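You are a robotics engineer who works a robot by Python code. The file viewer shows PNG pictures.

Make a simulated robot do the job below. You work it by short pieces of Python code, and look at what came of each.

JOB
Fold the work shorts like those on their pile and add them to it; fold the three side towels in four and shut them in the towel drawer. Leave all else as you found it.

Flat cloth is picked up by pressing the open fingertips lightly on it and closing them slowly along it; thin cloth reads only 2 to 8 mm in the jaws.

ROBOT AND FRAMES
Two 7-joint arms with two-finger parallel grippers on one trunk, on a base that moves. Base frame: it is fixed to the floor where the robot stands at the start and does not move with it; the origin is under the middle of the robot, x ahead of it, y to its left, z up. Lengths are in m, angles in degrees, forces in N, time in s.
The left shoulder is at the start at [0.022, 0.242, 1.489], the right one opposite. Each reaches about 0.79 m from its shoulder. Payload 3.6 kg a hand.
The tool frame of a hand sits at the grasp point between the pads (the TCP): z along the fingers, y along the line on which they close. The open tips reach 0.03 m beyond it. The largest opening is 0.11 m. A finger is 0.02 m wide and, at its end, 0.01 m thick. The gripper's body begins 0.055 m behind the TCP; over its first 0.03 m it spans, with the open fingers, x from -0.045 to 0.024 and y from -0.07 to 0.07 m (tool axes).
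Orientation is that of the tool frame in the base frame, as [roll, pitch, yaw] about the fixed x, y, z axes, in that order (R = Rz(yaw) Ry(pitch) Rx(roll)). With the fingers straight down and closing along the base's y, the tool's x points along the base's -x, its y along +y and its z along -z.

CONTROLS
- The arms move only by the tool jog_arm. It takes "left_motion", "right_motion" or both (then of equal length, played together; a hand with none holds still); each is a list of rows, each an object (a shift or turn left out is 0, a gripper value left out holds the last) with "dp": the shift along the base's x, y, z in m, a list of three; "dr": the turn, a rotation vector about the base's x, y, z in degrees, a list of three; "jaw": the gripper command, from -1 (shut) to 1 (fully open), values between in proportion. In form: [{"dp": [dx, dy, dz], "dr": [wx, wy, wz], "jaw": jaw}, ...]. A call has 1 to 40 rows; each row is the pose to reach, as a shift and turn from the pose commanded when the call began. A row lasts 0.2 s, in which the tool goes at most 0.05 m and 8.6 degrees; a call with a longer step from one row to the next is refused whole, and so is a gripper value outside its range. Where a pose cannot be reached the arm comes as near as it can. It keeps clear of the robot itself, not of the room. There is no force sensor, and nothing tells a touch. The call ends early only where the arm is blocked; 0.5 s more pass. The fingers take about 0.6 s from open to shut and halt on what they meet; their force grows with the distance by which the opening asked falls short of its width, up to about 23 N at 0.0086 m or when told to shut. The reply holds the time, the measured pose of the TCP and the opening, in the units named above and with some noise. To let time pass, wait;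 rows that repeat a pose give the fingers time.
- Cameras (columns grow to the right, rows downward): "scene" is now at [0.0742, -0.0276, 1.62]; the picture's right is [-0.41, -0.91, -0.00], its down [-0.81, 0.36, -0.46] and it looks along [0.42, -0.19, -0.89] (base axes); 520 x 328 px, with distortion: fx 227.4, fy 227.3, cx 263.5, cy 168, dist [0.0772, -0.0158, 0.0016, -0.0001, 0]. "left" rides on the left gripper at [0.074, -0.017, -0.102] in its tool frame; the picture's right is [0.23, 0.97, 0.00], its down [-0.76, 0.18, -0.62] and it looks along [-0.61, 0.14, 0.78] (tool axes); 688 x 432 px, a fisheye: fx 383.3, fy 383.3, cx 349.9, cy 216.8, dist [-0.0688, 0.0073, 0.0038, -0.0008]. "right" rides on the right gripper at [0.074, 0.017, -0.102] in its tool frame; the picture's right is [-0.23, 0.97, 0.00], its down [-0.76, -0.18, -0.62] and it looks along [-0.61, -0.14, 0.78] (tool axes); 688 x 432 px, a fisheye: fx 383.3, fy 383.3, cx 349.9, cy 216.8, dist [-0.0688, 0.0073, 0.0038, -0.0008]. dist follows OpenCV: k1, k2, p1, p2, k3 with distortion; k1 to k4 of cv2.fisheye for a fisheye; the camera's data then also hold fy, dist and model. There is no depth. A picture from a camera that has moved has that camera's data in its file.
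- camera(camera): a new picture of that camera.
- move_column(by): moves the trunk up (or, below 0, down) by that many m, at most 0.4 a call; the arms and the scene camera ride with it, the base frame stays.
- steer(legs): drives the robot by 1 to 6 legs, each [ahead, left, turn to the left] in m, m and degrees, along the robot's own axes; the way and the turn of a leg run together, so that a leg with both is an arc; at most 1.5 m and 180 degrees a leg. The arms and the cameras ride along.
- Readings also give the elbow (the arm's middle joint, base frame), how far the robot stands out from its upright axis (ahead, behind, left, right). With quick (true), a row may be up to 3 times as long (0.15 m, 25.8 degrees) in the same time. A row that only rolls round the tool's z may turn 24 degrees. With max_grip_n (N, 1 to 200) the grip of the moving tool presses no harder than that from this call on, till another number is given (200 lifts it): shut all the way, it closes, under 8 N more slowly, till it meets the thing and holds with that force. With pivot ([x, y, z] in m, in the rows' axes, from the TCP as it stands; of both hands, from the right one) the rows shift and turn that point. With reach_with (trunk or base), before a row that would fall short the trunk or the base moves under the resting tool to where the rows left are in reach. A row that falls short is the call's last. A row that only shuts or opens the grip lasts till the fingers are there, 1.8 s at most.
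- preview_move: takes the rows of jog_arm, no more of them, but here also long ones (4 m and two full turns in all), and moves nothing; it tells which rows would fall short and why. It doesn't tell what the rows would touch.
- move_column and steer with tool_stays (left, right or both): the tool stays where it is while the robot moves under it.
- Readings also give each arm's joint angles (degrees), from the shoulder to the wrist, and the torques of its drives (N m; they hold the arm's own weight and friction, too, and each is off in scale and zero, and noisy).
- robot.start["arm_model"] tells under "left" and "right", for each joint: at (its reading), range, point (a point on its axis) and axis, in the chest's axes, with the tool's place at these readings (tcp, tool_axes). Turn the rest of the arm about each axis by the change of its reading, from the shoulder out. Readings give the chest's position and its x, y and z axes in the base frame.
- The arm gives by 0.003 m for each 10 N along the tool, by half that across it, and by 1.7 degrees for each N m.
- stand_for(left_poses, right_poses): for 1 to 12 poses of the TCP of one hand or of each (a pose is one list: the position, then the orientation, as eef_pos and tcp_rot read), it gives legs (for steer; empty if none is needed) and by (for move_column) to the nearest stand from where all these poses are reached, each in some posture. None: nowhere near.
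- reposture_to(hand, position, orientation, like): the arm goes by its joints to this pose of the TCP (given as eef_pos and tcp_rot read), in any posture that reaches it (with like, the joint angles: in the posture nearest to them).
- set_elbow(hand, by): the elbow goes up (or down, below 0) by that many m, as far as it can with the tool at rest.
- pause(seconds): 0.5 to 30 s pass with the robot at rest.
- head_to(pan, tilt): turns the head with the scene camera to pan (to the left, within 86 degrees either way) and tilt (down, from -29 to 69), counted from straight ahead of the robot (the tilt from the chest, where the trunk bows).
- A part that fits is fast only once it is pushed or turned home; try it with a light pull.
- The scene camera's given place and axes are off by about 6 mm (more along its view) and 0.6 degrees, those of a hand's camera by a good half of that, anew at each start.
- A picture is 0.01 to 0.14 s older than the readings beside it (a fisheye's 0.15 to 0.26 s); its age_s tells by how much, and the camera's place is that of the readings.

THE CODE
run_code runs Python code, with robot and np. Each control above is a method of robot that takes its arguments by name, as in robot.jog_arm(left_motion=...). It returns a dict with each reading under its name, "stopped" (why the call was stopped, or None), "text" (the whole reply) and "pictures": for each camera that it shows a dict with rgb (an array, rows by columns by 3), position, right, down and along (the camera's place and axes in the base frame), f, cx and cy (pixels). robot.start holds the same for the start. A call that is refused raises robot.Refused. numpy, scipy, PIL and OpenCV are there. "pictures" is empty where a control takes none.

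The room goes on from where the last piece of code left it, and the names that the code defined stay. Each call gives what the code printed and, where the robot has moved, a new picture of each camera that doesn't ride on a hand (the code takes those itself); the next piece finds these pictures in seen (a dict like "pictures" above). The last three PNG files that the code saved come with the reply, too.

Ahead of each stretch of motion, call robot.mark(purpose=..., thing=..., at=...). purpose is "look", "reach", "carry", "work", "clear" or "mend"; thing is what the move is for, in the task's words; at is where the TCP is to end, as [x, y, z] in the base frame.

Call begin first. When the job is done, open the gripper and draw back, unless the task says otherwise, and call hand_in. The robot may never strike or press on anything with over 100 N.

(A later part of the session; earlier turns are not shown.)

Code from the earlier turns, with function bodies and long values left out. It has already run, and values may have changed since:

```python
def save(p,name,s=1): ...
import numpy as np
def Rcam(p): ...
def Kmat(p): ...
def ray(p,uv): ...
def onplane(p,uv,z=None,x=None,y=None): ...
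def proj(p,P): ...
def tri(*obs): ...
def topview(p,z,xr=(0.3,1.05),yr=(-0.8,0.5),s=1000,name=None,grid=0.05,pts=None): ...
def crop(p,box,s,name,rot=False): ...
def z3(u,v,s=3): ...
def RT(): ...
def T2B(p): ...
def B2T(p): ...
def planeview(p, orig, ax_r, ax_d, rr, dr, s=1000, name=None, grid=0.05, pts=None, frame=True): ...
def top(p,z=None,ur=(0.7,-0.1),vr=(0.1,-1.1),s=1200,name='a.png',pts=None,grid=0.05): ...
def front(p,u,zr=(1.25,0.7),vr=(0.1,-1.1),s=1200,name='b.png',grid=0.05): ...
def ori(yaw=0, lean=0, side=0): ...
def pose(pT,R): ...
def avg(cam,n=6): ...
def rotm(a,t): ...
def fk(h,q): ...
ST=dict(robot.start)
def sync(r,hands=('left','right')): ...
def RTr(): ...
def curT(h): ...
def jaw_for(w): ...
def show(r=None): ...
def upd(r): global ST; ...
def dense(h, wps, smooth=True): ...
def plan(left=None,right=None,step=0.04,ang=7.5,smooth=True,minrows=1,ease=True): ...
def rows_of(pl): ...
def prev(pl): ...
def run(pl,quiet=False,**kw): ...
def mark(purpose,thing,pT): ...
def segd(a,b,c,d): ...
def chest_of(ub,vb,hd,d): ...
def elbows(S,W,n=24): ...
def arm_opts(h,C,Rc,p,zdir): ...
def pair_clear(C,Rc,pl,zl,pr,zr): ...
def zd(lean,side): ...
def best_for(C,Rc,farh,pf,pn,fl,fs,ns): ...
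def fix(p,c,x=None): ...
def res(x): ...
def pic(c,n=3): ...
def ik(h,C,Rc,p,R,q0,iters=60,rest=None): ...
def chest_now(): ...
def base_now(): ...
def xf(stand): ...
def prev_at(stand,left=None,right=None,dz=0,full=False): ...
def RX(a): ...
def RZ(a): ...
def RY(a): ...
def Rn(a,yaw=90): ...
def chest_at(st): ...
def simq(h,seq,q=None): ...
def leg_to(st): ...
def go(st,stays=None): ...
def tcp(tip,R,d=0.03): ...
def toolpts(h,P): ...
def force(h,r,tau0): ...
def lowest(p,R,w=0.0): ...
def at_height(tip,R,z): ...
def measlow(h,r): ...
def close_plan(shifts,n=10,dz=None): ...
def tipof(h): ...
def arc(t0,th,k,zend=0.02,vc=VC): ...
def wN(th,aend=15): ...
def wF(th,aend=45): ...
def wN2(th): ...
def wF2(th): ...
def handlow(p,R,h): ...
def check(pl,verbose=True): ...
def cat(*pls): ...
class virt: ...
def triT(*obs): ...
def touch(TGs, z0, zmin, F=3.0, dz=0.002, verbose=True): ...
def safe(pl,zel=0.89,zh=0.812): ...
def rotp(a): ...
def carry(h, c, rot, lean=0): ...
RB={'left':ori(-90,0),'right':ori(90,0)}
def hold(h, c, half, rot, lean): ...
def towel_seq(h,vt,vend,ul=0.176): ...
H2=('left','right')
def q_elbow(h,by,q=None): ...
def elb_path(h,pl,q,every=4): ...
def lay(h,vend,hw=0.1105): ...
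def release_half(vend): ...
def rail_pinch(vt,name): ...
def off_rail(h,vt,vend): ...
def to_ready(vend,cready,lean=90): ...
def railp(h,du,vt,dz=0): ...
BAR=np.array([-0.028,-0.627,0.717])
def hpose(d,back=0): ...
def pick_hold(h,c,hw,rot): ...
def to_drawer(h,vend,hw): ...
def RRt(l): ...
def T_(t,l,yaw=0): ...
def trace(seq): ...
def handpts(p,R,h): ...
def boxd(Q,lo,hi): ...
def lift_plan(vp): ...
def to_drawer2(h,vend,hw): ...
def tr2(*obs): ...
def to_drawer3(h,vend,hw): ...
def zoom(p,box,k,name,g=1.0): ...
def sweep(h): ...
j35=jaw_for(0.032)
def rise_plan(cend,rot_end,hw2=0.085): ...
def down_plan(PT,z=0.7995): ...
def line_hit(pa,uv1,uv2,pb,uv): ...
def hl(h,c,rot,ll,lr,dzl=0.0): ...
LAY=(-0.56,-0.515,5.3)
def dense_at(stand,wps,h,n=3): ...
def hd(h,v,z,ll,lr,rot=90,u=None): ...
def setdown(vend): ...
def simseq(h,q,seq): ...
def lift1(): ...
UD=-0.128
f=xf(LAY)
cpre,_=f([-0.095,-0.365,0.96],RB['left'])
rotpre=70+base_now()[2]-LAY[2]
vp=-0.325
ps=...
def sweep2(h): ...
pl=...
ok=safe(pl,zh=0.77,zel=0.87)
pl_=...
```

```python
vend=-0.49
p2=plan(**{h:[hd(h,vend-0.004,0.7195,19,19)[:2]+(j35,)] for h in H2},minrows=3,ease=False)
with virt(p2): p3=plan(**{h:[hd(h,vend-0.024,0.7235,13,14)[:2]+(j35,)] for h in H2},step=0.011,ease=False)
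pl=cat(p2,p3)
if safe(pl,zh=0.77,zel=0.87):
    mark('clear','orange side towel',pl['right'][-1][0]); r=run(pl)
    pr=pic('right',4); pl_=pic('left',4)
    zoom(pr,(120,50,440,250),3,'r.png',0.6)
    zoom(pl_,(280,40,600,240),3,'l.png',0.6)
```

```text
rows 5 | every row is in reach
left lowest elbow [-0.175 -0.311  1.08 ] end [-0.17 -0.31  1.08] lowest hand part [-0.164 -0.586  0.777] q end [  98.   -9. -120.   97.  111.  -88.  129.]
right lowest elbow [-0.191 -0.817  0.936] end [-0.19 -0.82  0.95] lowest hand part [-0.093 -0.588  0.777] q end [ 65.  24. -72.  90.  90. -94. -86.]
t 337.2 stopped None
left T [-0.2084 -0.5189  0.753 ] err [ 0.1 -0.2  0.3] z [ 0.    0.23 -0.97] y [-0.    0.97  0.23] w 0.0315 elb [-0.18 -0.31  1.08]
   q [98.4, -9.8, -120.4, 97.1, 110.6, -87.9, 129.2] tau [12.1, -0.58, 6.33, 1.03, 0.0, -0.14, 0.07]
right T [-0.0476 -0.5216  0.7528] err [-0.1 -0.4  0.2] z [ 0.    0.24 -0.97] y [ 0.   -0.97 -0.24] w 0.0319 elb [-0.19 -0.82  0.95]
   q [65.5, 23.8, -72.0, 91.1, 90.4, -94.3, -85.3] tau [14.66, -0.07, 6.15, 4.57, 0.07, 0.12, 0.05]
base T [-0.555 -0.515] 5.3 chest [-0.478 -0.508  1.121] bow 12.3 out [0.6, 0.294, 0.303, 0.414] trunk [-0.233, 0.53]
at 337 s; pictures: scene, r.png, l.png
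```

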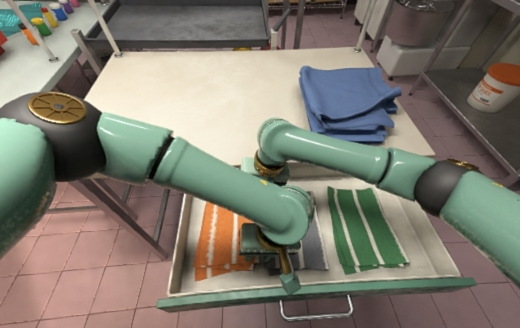

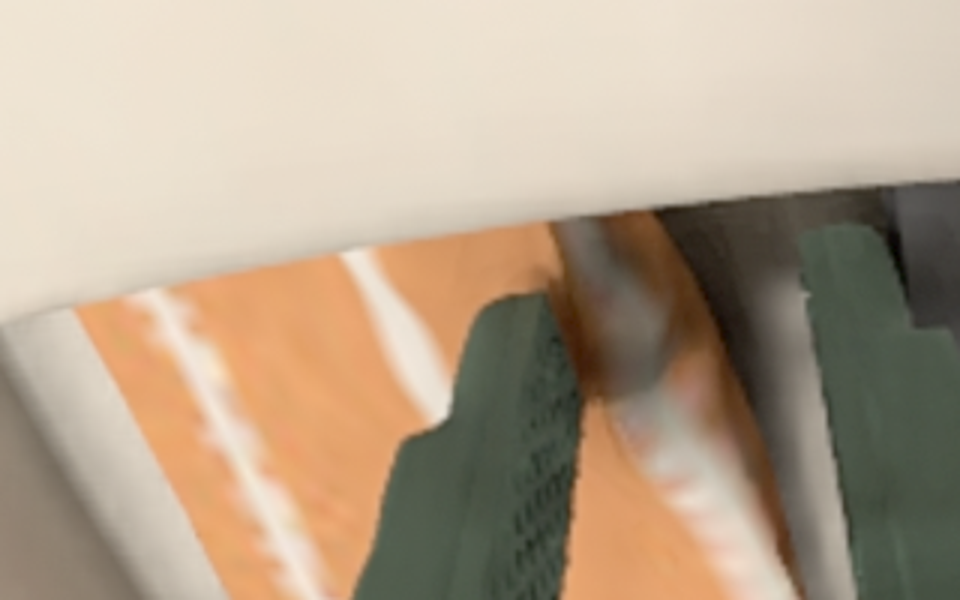

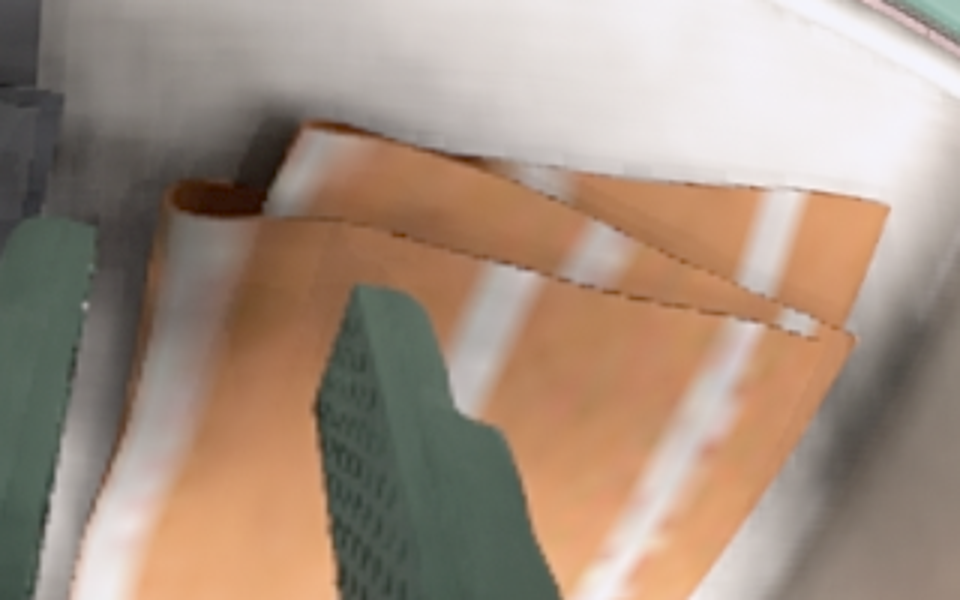

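```python
print('BAR',BAR)
def one(h,tip,rot,lean,j=j35):
    R=RZ(rot)*RY(-lean)*RB[h]; return (tcp(tip,R),R,j)
tl=tipof('left'); tr=tipof('right')
def LP(tip,lean): R=ori(0,lean); return (tcp(tip,R),R,j35)
pl=plan(left=[one('left',[tl[0],tl[1]-0.002,0.79],90,8),LP([-0.22,-0.47,0.86],0)],right=[one('right',[tr[0]-0.003,tr[1]-0.006,0.80],90,16),one('right',[-0.06,-0.70,0.95],35,22)],step=[0.03,0.04])
ok=safe(pl,zh=0.77,zel=0.87)
print('pile',min(boxd(handpts(p,R,h),[0.07,-0.97,0.8],[0.36,-0.68,0.89]) for h in H2 for p,R,j in pl[h]))
SH=(-0.70,-0.66,5.3); f=xf(SH)
W=[LP([-0.365,-0.615,0.86],0),LP([-0.365,-0.62,0.76],5),LP([-0.355,-0.625,0.70],10),LP([-0.25,-0.625,0.70],20),LP([-0.15,-0.625,0.70],30),LP([-0.03,-0.625,0.70],36)]
full={'left':pl['left'][1::2]+[pl['left'][-1]]+[f(p,R)+(j35,) for p,R in dense_at(SH,W,'left')]}
full['right']=pl['right'][1::2]+[pl['right'][-1]]*(len(full['left'])-len(pl['right'][1::2]))
print(prev(full)); check(full); elb_path('left',full,np.array(ST['left_joint angles']),2)
print('table',boxd(handpts(*W[-1][:2],'left'),[0,-0.99,0.76],[0.595,0,0.80]))
```

```text
BAR [-0.028 -0.627  0.717]
rows 12 | every row is in reach
left lowest elbow [-0.173 -0.306  1.091] end [-0.18 -0.2   1.17] lowest hand part [-0.163 -0.599  0.806] q end [ 114.   12. -107.  124.  116.  -85.  129.]
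right lowest elbow [-0.183 -0.825  0.95 ] end [-0.25 -1.    1.08] lowest hand part [-0.093 -0.603  0.799] q end [  86.   64.  -63.  129.  112. -103.  -24.]
pile 0.08548459092714394
rows 22 | every row is in reach
True
left lowest elbow [-0.186 -0.295  1.02 ] end [-0.19 -0.3   1.02] lowest hand part [-0.035 -0.515  0.745] q end [  86.   -6. -118.   51.   66.  -53.   94.]
right lowest elbow [-0.178 -0.832  0.962] end [-0.25 -1.    1.08] lowest hand part [-0.094 -0.606  0.825] q end [  85.   64.  -63.  129.  112. -104.  -24.]
left [[-0.17, -0.3, 1.11], [-0.17, -0.26, 1.14], [-0.18, -0.22, 1.16], [-0.18, -0.2, 1.17], [-0.17, -0.21, 1.12], [-0.17, -0.22, 1.08], [-0.18, -0.23, 1.05], [-0.18, -0.23, 1.05], [-0.18, -0.23, 1.05], [-0.18, -0.24, 1.04], [-0.18, -0.27, 1.03], [-0.19, -0.3, 1.02]] [  86.   -6. -118.   51.   66.  -53.   94.] 0.0003
table 0.043555981697987585
at 337 s; pictures: scene
```

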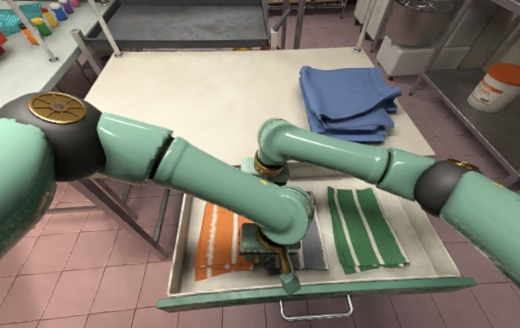

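```python
mark('clear','orange side towel',pl['right'][-1][0]); r=run(pl)
ps=pic('scene',6); pr=pic('right',4); pl_=pic('left',4)
top(pl_,z=0.71,ur=(0.03,-0.32),vr=(-0.3,-0.75),s=2000,name='t.png')
save(pl_,'l.png',1.3); save(pr,'r.png',1.3)
```

```text
t 340.1 stopped None
left T [-0.2196 -0.4696  0.89  ] err [ 0.4  0.4 -0. ] z [ 0.  0. -1.] y [0. 1. 0.] w 0.0315 elb [-0.18 -0.2   1.17]
   q [114.0, 12.1, -106.9, 123.9, 116.3, -85.1, 128.9] tau [12.5, 0.17, 6.56, -0.1, 0.09, -0.11, 0.04]
right T [-0.0707 -0.7074  0.9785] err [-1.5 -1.   0.7] z [ 0.31  0.22 -0.93] y [-0.76 -0.53 -0.38] w 0.0319 elb [-0.25 -1.    1.09]
   q [86.7, 64.5, -63.6, 129.6, 112.3, -102.7, -24.7] tau [10.54, 1.22, 6.54, -0.69, -0.14, 0.04, 0.02]
base T [-0.555 -0.515] 5.3 chest [-0.478 -0.508  1.121] bow 12.4 out [0.503, 0.294, 0.35, 0.582] trunk [-0.233, 0.53]
at 340 s; pictures: scene, t.png, l.png, r.png
```

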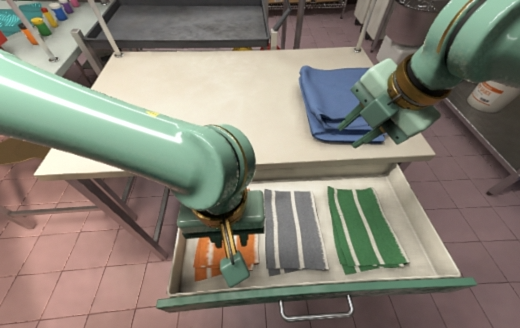

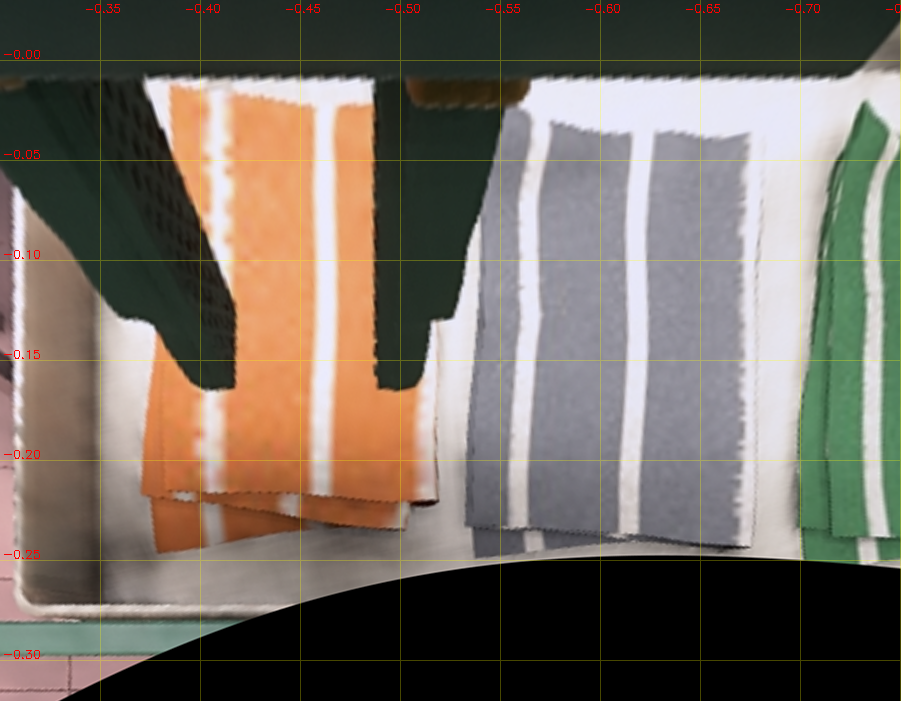

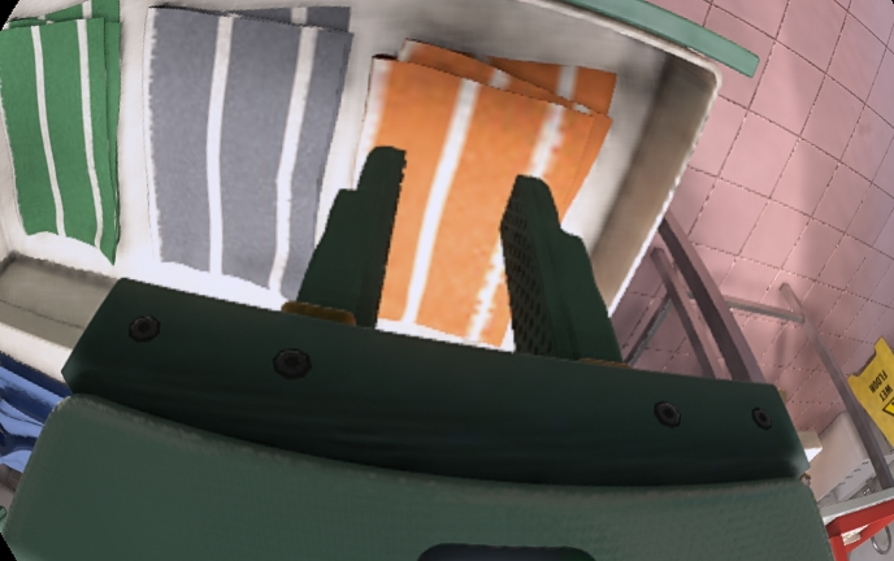

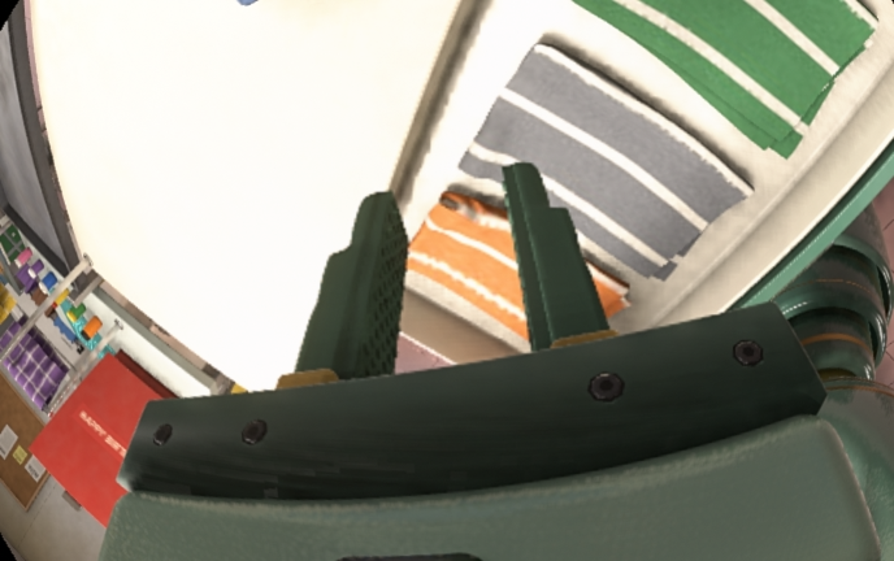

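```python
pr0=pr; pl0=pl_
zoom(pr0,(300,110,440,230),7,'z.png',0.8)
mark('reach','towel drawer handle',[-0.365,-0.615,0.89])
r=go(SH)
ps=pic('scene',6); pr=pic('right',4); pl_=pic('left',4)
save(ps,'s.png',2); save(pl_,'l.png',1.3)
print(tipof('left'),tipof('right'))
```

```text
leg [-0.158 -0.131 -0.   ] stopped None
t 342.2 stopped None
left T [-0.366  -0.6154  0.8906] err [0. 0. 0.] z [ 0.  0. -1.] y [0. 1. 0.] w 0.0315 elb [-0.33 -0.34  1.17]
   q [114.1, 12.1, -107.0, 123.9, 116.4, -85.2, 129.0] tau [11.75, 0.84, 6.58, 0.09, -0.04, 0.0, 0.05]
right T [-0.2157 -0.8518  0.9788] err [0. 0. 0.] z [ 0.31  0.22 -0.93] y [-0.76 -0.54 -0.38] w 0.0319 elb [-0.4  -1.15  1.09]
   q [86.8, 64.3, -63.7, 129.5, 112.3, -102.8, -24.7] tau [10.3, 1.24, 6.8, -0.39, -0.31, 0.18, 0.0]
base T [-0.699 -0.655] 5.8 chest [-0.623 -0.653  1.12 ] bow 12.3 out [0.503, 0.298, 0.35, 0.582] trunk [-0.233, 0.53]
[-0.36602581 -0.61537465  0.86060005] [-0.2064577  -0.84528348  0.95102388]
at 342 s; pictures: scene, z.png, s.png, l.png
```

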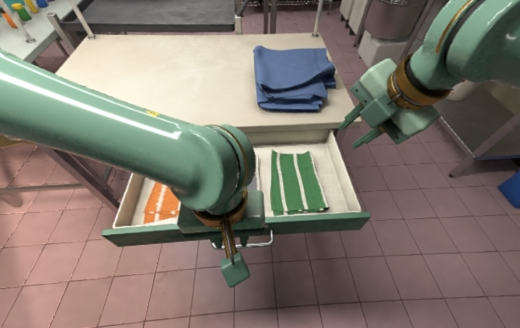

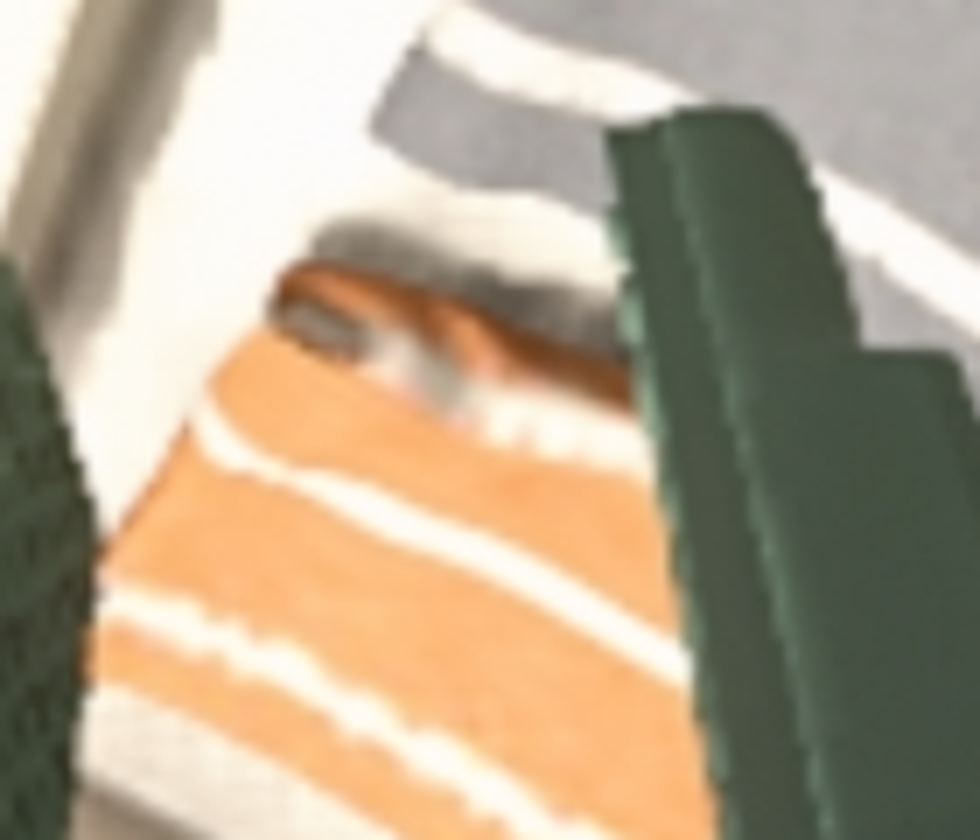

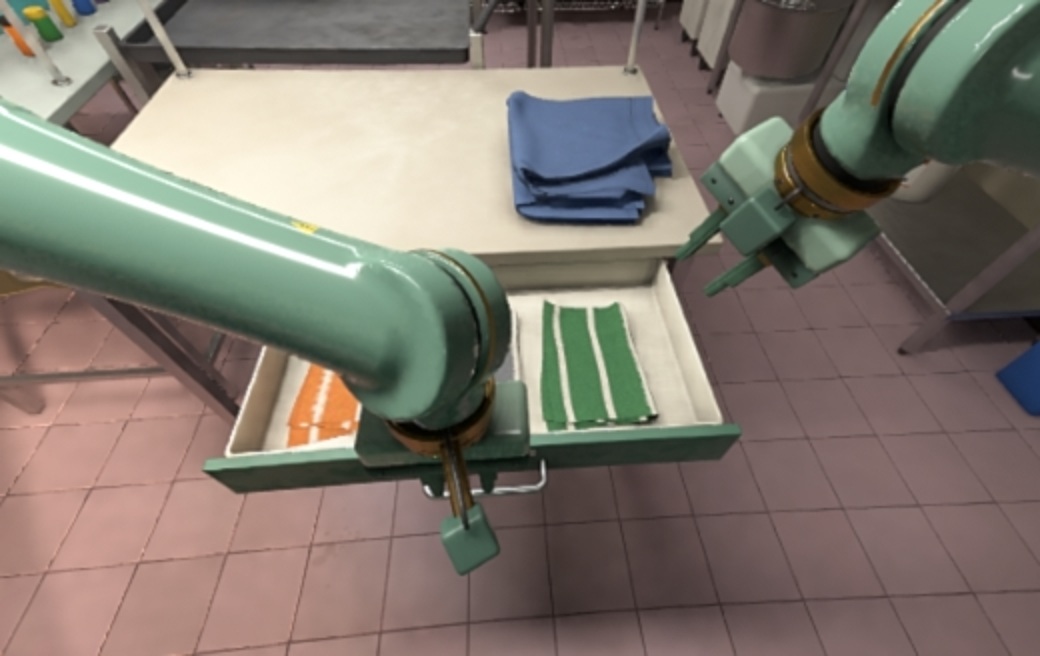

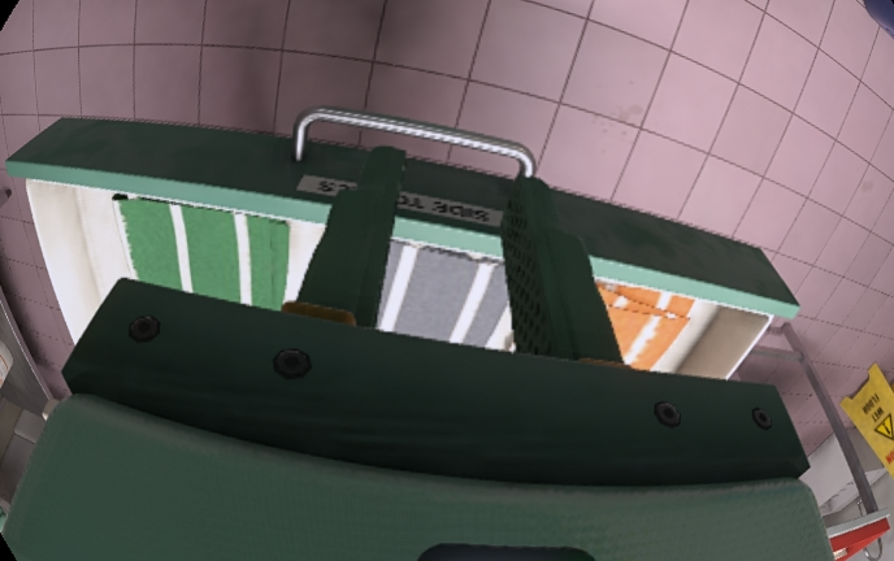

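```python
save(pr,'r.png',1.5)
top(pl_,z=0.717,ur=(-0.26,-0.38),vr=(-0.52,-0.74),s=4000,name='a.png',grid=0.01)
top(ps,z=0.717,ur=(-0.26,-0.38),vr=(-0.52,-0.74),s=4000,name='b.png',grid=0.01)
```

```text
at 342 s; pictures: r.png, a.png, b.png
```

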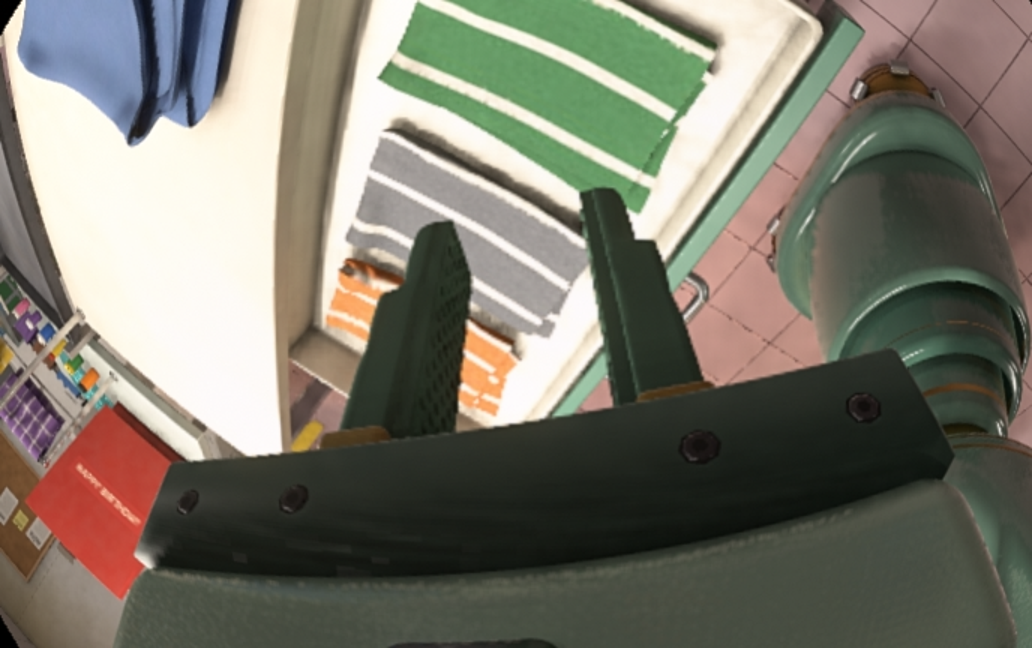

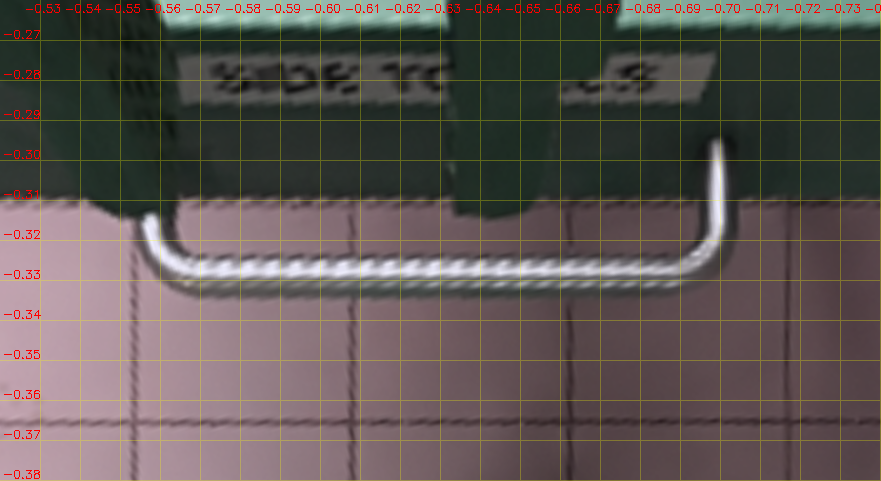

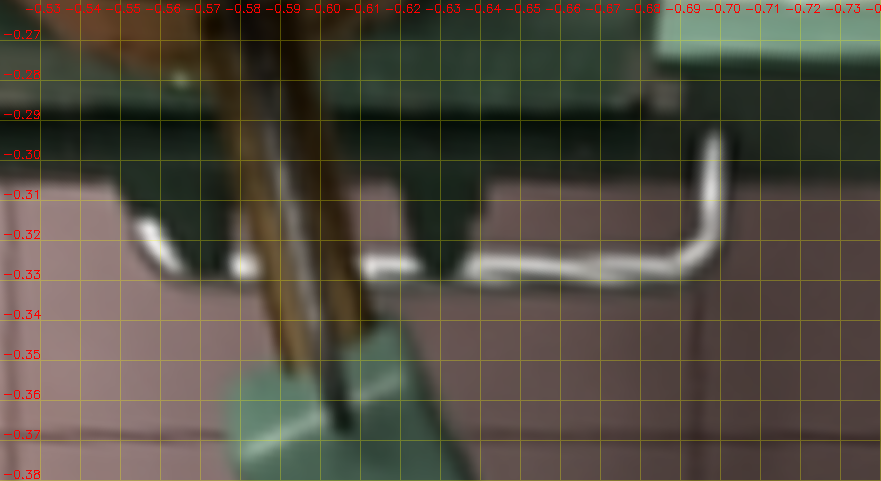

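```python
print('orange fold corner',tr2((pr0,(345,156.4)),(pr,(349/1.5,271/1.5))))
print('grey far corner',tr2((pr0,(300+370/7,110+130/7)),(pr,(346/1.5,240/1.5))))
print('grey fold corner',tr2((pr0,(538/1.3,44/1.3)),(pr,(385/1.5,130/1.5))))
def PP(ubar,lean,zt=0.699,gap=0.0):
    # tip pose whose finger's front face touches the bar (centre ubar, z 0.717, radius 0.005)
    R=ori(0,lean); a=np.radians(lean); d=np.array([np.sin(a),0,-np.cos(a)]); n=np.array([np.cos(a),0,np.sin(a)])
    c=np.array([ubar-gap,-0.627,0.717])-n*0.015
    tip=c+d*0.02
    return (tcp(tip,R),R,j35)
W=[LP([-0.366,-0.62,0.77],5),PP(-0.329,10,gap=0.012),PP(-0.322,11),PP(-0.22,20),PP(-0.12,28),PP(-0.042,32)]
for w in W: print(np.round(w[0]+w[1].apply([0,0,0.03]),3))
pl=plan(left=W,step=[0.035,0.025,0.01,0.028,0.028,0.02])
print(prev(pl)); check(pl)
print('table',min(boxd(handpts(p,R,'left'),[0,-0.99,0.76],[0.595,0,0.80]) for p,R,j in pl['left']))
for p,R,j in pl['left']:
    Q=handpts(p,R,'left'); tip=p+R.apply([0,0,0.03]); print(tip.round(3),'body front u',Q[:8,0].max().round(3),'body low z',Q[:8,2].min().round(3))
```

```text
orange fold corner (array([-0.032, -0.498,  0.716]), array([0.0017, 0.0017]))
grey far corner (array([-0.028, -0.547,  0.724]), array([0.0013, 0.0013]))
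grey fold corner (array([-0.041, -0.678,  0.714]), array([0.0008, 0.0008]))
[-0.366 -0.62   0.77 ]
[-0.352 -0.627  0.695]
[-0.333 -0.627  0.695]
[-0.227 -0.627  0.693]
[-0.124 -0.627  0.692]
[-0.044 -0.627  0.692]
rows 20 | every row is in reach
True
left lowest elbow [-0.331 -0.439  1.018] end [-0.33 -0.44  1.02] lowest hand part [-0.191 -0.662  0.748] q end [  86.   -6. -116.   51.   71.  -55.   91.]
table 0.05100330929046554
[-0.367 -0.616  0.843] body front u -0.323 body low z 0.928
[-0.367 -0.618  0.809] body front u -0.326 body low z 0.893
[-0.366 -0.62   0.775] body front u -0.328 body low z 0.858
[-0.365 -0.622  0.749] body front u -0.329 body low z 0.831
[-0.361 -0.624  0.725] body front u -0.328 body low z 0.806
[-0.356 -0.626  0.701] body front u -0.325 body low z 0.781
[-0.345 -0.627  0.695] body front u -0.316 body low z 0.774
[-0.335 -0.627  0.695] body front u -0.307 body low z 0.773
[-0.31  -0.627  0.694] body front u -0.287 body low z 0.771
[-0.282 -0.627  0.694] body front u -0.262 body low z 0.769
[-0.253 -0.627  0.693] body front u -0.237 body low z 0.767
[-0.225 -0.627  0.693] body front u -0.212 body low z 0.765
[-0.196 -0.627  0.693] body front u -0.187 body low z 0.762
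[-0.168 -0.627  0.692] body front u -0.162 body low z 0.76
[-0.139 -0.627  0.692] body front u -0.137 body low z 0.757
[-0.114 -0.627  0.692] body front u -0.115 body low z 0.756
[-0.094 -0.627  0.692] body front u -0.097 body low z 0.754
[-0.074 -0.627  0.692] body front u -0.078 body low z 0.753
[-0.054 -0.627  0.692] body front u -0.06 body low z 0.752
[-0.044 -0.627  0.692] body front u -0.051 body low z 0.751
at 342 s; pictures: scene
```

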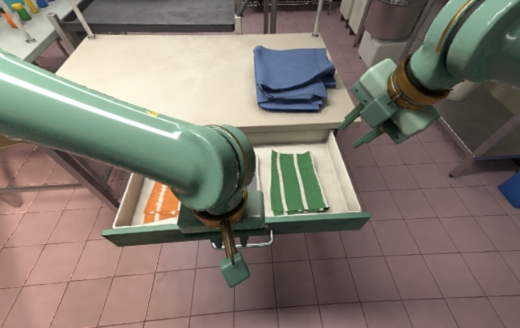

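```python
pa=plan(left=[LP([-0.366,-0.62,0.77],5),PP(-0.329,10,gap=0.010)],step=[0.035,0.025],ease=False)
with virt(pa): pb=plan(left=[PP(-0.32,11),PP(-0.22,20),PP(-0.12,28),PP(-0.038,32)],step=[0.012,0.026,0.026,0.02])
if prev(cat(pa,pb)):
    mark('reach','towel drawer handle',pa['left'][-1][0]); r=run(pa,quiet=True)
    mark('work','towel drawer',PP(-0.025,32)[0]); r=run(pb)
    ps=pic('scene',6); pl_=pic('left',4); pr=pic('right',4)
    save(pl_,'l.png',1.3); save(pr,'r.png',1.3)
    top(pl_,z=0.717,ur=(0.04,-0.08),vr=(-0.52,-0.74),s=4000,name='a.png',grid=0.01)
```

```text
rows 21 | every row is in reach
t 347.1 stopped None
left T [-0.0559 -0.6273  0.7163] err [ 0.1 -0.3 -1.2] z [ 0.53 -0.01 -0.85] y [ 0.01  1.   -0.  ] w 0.0315 elb [-0.33 -0.44  1.02]
   q [85.4, -5.8, -114.9, 49.4, 70.8, -54.5, 88.6] tau [19.98, -1.33, 5.71, -0.95, -1.13, 0.0, -0.01]
right T [-0.2147 -0.8519  0.9777] err [ 1.  -0.1 -1.1] z [ 0.31  0.22 -0.93] y [-0.76 -0.54 -0.38] w 0.0319 elb [-0.4  -1.15  1.09]
   q [86.7, 64.3, -63.7, 129.5, 112.3, -102.8, -24.7] tau [10.06, 1.72, 6.8, -0.27, -0.17, 0.12, 0.03]
base T [-0.699 -0.655] 5.8 chest [-0.622 -0.652  1.12 ] bow 12.4 out [0.671, 0.298, 0.3, 0.582] trunk [-0.233, 0.53]
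at 347 s; pictures: scene, l.png, r.png, a.png
```

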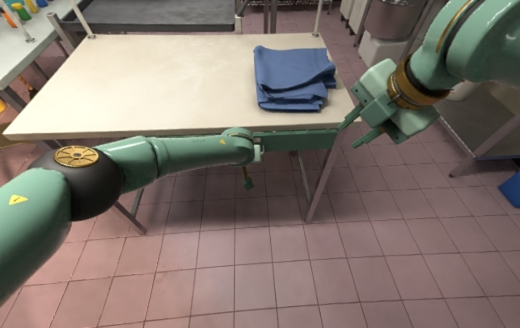

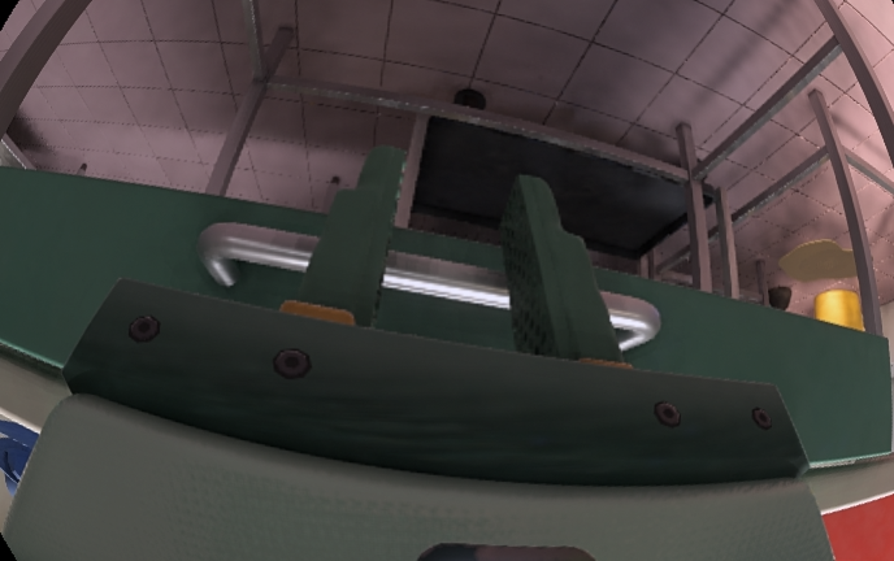

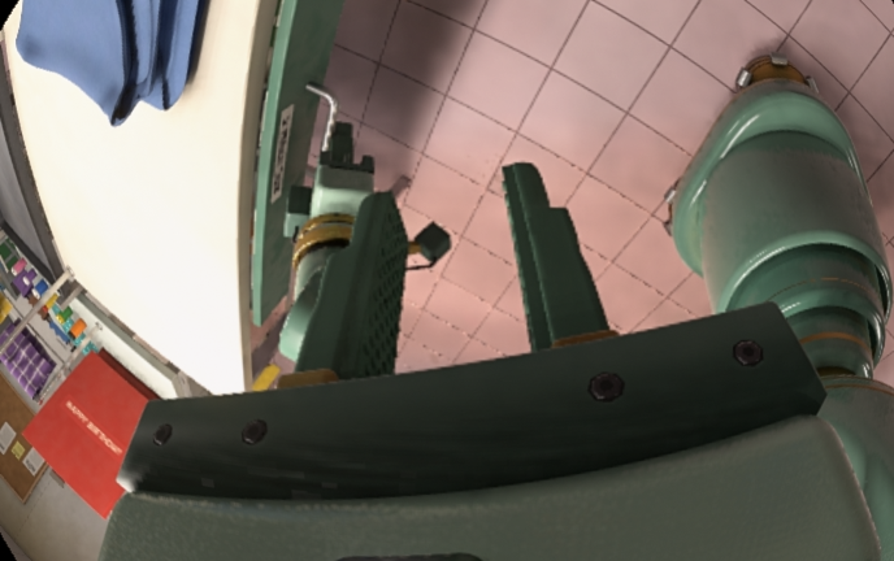

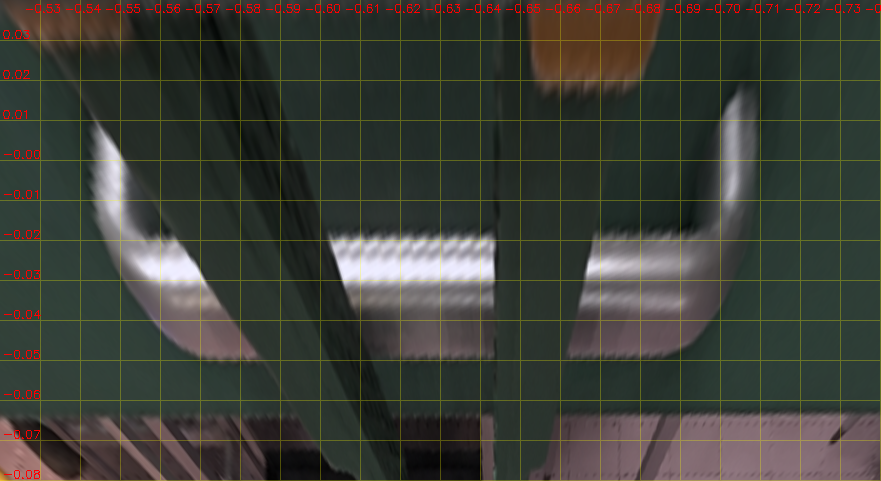

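```python
pr=pic('right',8)
top(pr,z=0.717,ur=(0.04,-0.08),vr=(-0.60,-0.76),s=5000,name='a.png',grid=0.01)
top(pr,z=0.76,ur=(0.06,-0.06),vr=(-0.60,-0.80),s=4000,name='b.png',grid=0.01)
zoom(pr,(170,0,310,280),4,'z.png',0.7)
```

```text
at 347 s; pictures: a.png, b.png, z.png
```

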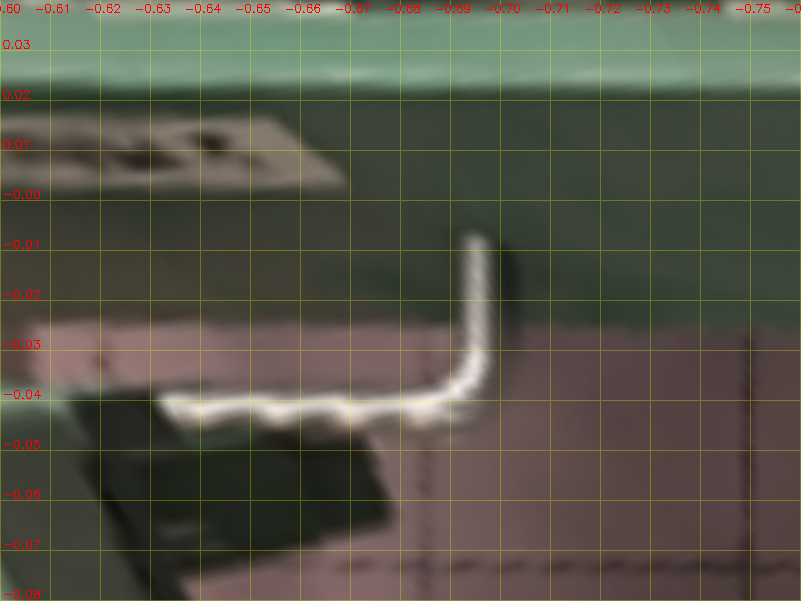

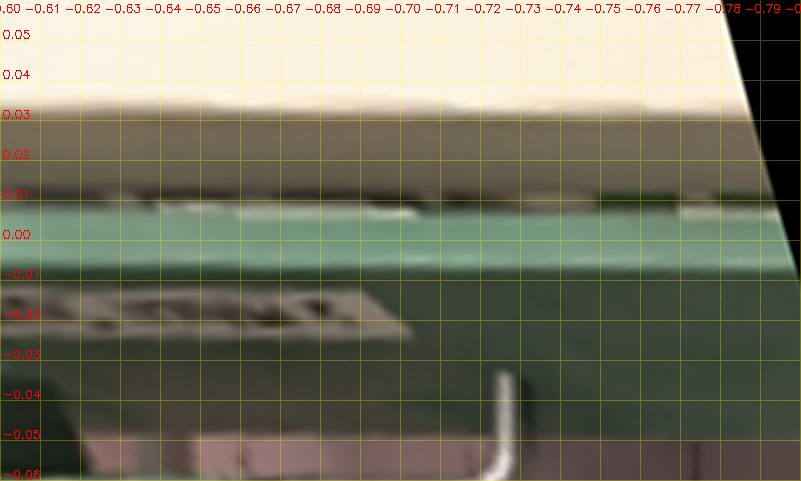

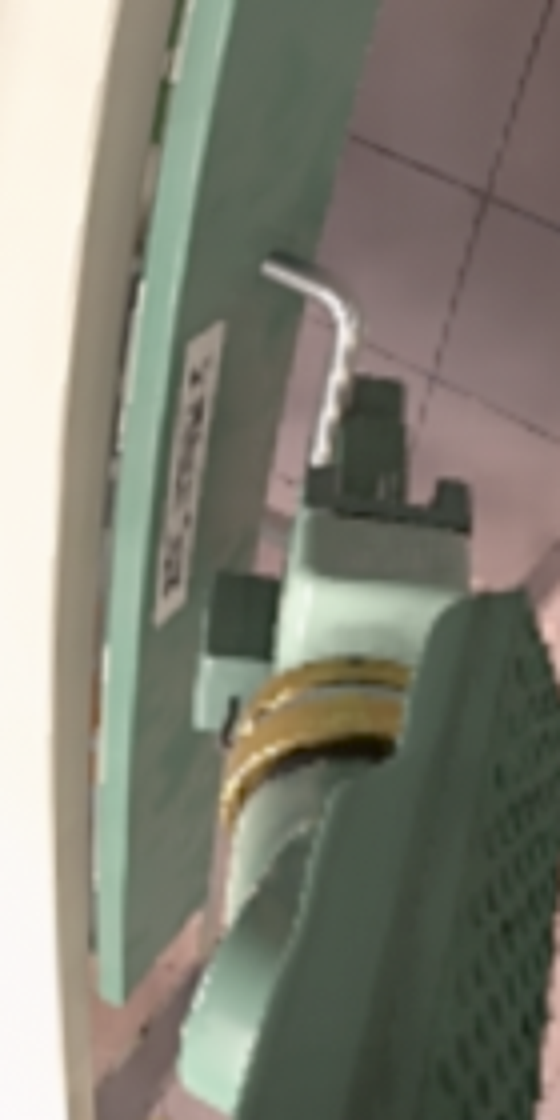

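```python
mark('work','towel drawer',PP(-0.022,32)[0])
t0=np.array(ST['left_joint torques'])
for ub in (-0.028,-0.025,-0.022,-0.0195,-0.017):
    r=run(plan(left=[PP(ub,32)],step=0.006,ease=False),quiet=True)
    F=force('left',r,t0); e=(B2T(r['left_eef_pos'])-curT('left')[0])*1000
    print(ub,F.round(1),e.round(1))
    if np.linalg.norm(F)>9 or e[0]<-3: break
pr=pic('right',8)
top(pr,z=0.717,ur=(0.04,-0.08),vr=(-0.60,-0.76),s=5000,name='a.png',grid=0.01)
zoom(pr,(170,0,310,280),4,'z.png',0.7)
```

```text
-0.028 [ 2.  -0.4  0.3] [ 1.3  1.2 -1.1]
-0.025 [2.1 0.1 0.2] [ 0.8 -1.1 -0.8]
-0.022 [-5.7  1.1  0.2] [-2.2  0.7 -0.2]
-0.0195 [-10.3   1.3  -2.6] [-4.3  0.2 -0.7]
at 349 s; pictures: scene, a.png, z.png
```

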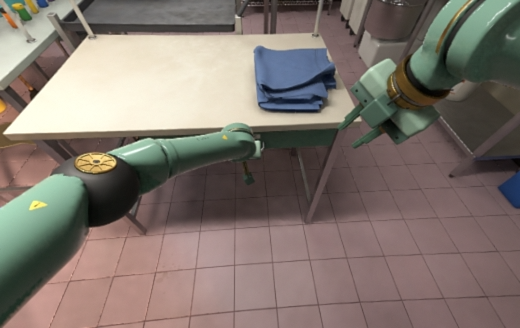

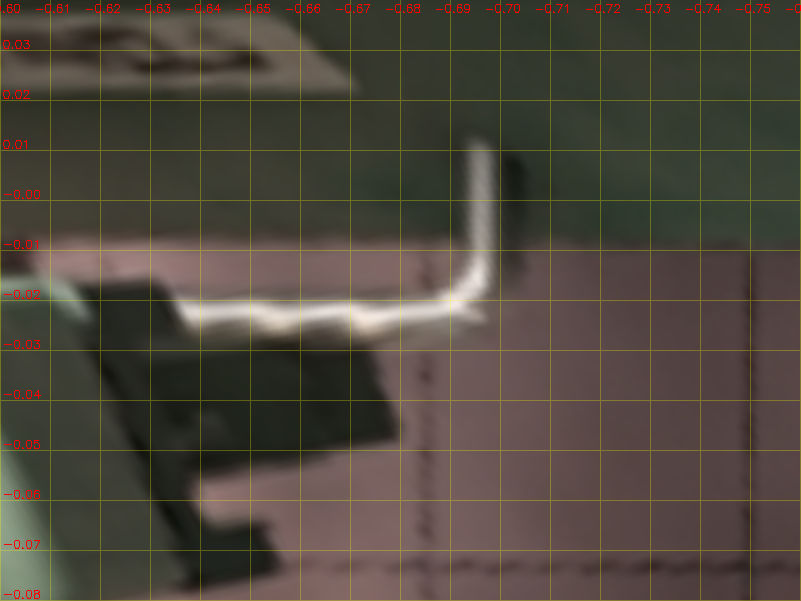

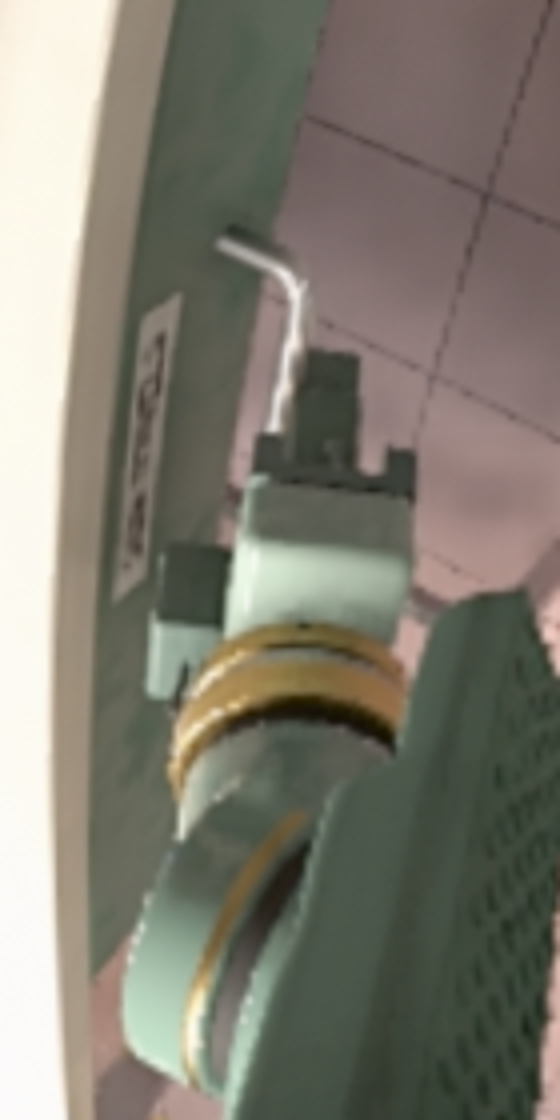

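```python
jo=jaw_for(0.08)
pR,RR_=curT('right')
pl=plan(left=[LP([-0.085,-0.627,0.695],32)[:2]+(j35,),LP([-0.19,-0.58,0.76],26)[:2]+(jaw_for(0.06),),LP([-0.27,-0.46,0.86],15)[:2]+(jo,)],right=[(pR,RR_,j35),(pR,RR_,jaw_for(0.06)),(pR,RR_,jo)],step=[0.025,0.04,0.04])
if prev(pl):
    mark('clear','towel drawer',pl['left'][-1][0]); r=run(pl)
    ps=pic('scene',8); pr=pic('right',6); pl_=pic('left',6)
    save(ps,'s.png',2); save(pl_,'l.png',1.3)
    top(pr,z=0.717,ur=(0.04,-0.08),vr=(-0.54,-0.76),s=4000,name='a.png',grid=0.01)
```

```text
rows 12 | every row is in reach
t 352.5 stopped None
left T [-0.2763 -0.4593  0.8888] err [ 1.4  0.7 -0.2] z [ 0.26 -0.01 -0.96] y [ 0.    1.   -0.01] w 0.08 elb [-0.41 -0.2   1.18]
   q [120.3, 41.5, -119.1, 130.2, 95.4, -78.4, 108.4] tau [11.53, -0.72, 6.54, -0.05, -0.12, -0.05, 0.01]
right T [-0.2138 -0.8522  0.9778] err [ 1.9 -0.3 -1. ] z [ 0.31  0.22 -0.93] y [-0.75 -0.54 -0.38] w 0.0825 elb [-0.4  -1.15  1.08]
   q [86.8, 64.4, -63.6, 129.5, 112.5, -102.8, -24.8] tau [10.52, 1.09, 6.57, -0.2, -0.18, 0.11, 0.06]
base T [-0.699 -0.655] 5.8 chest [-0.622 -0.652  1.119] bow 12.4 out [0.521, 0.298, 0.502, 0.582] trunk [-0.233, 0.53]
at 353 s; pictures: scene, s.png, l.png, a.png
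```

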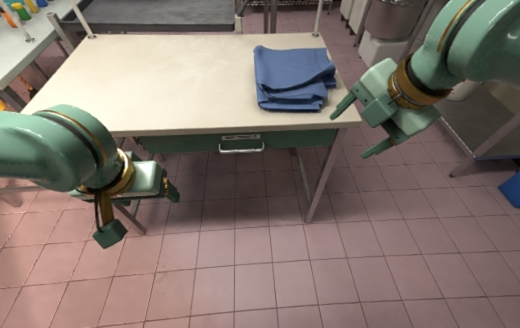

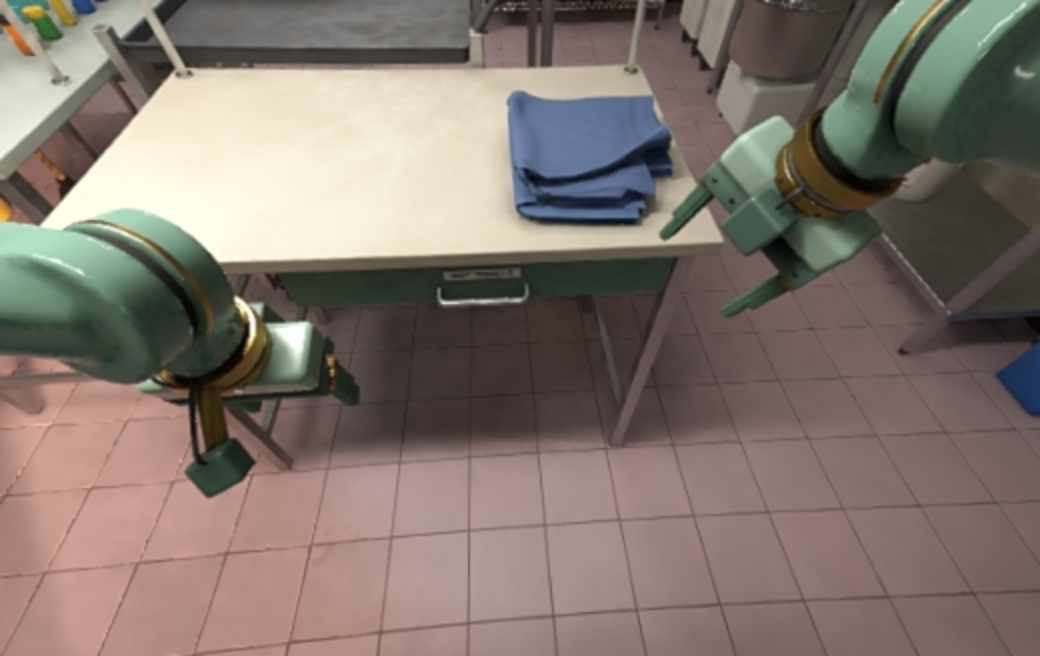

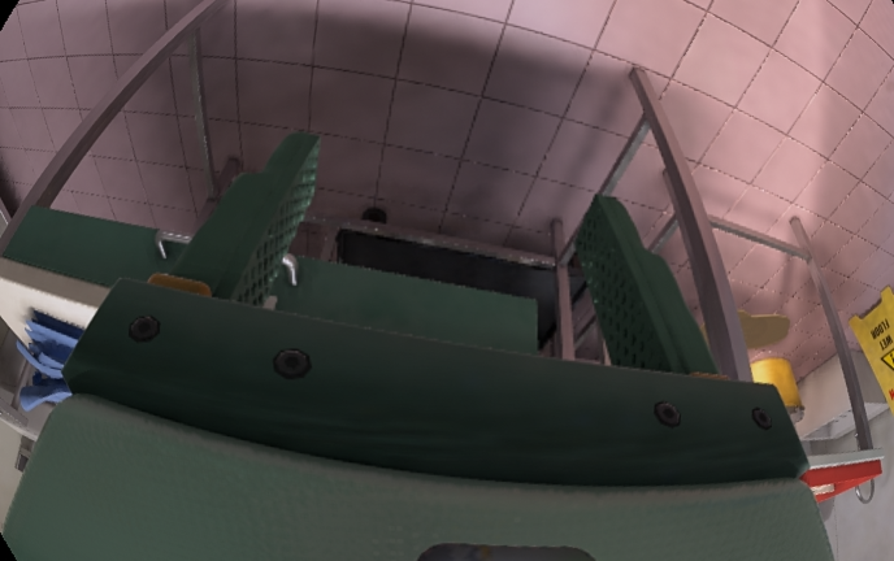

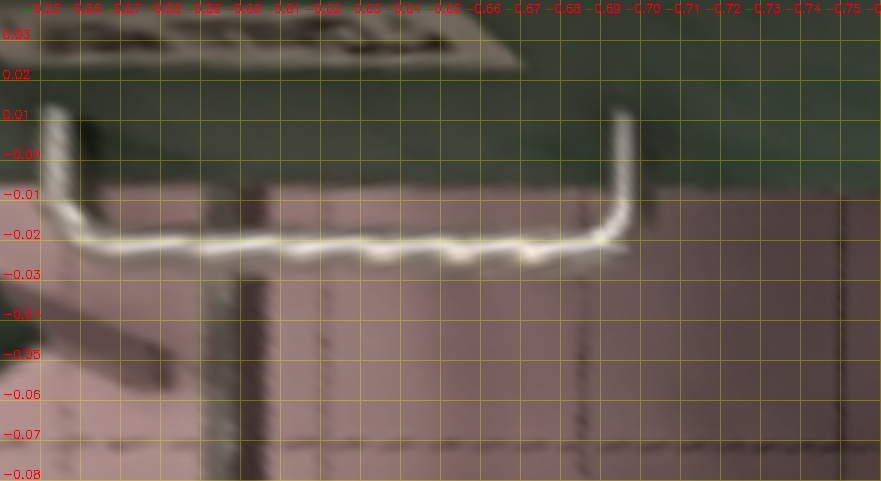

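```python
ps=pic('scene',10); pl_=pic('left',10)
zoom(ps,(240,35,350,125),9,'s.png',0.7)
planeview(pl_,[0.15,0,0],[0,1,0],[0,0,1],(-0.62,-1.02),(0.95,0.76),2400,'l.png',0.02)
```

```text
at 353 s; pictures: s.png, l.png
```

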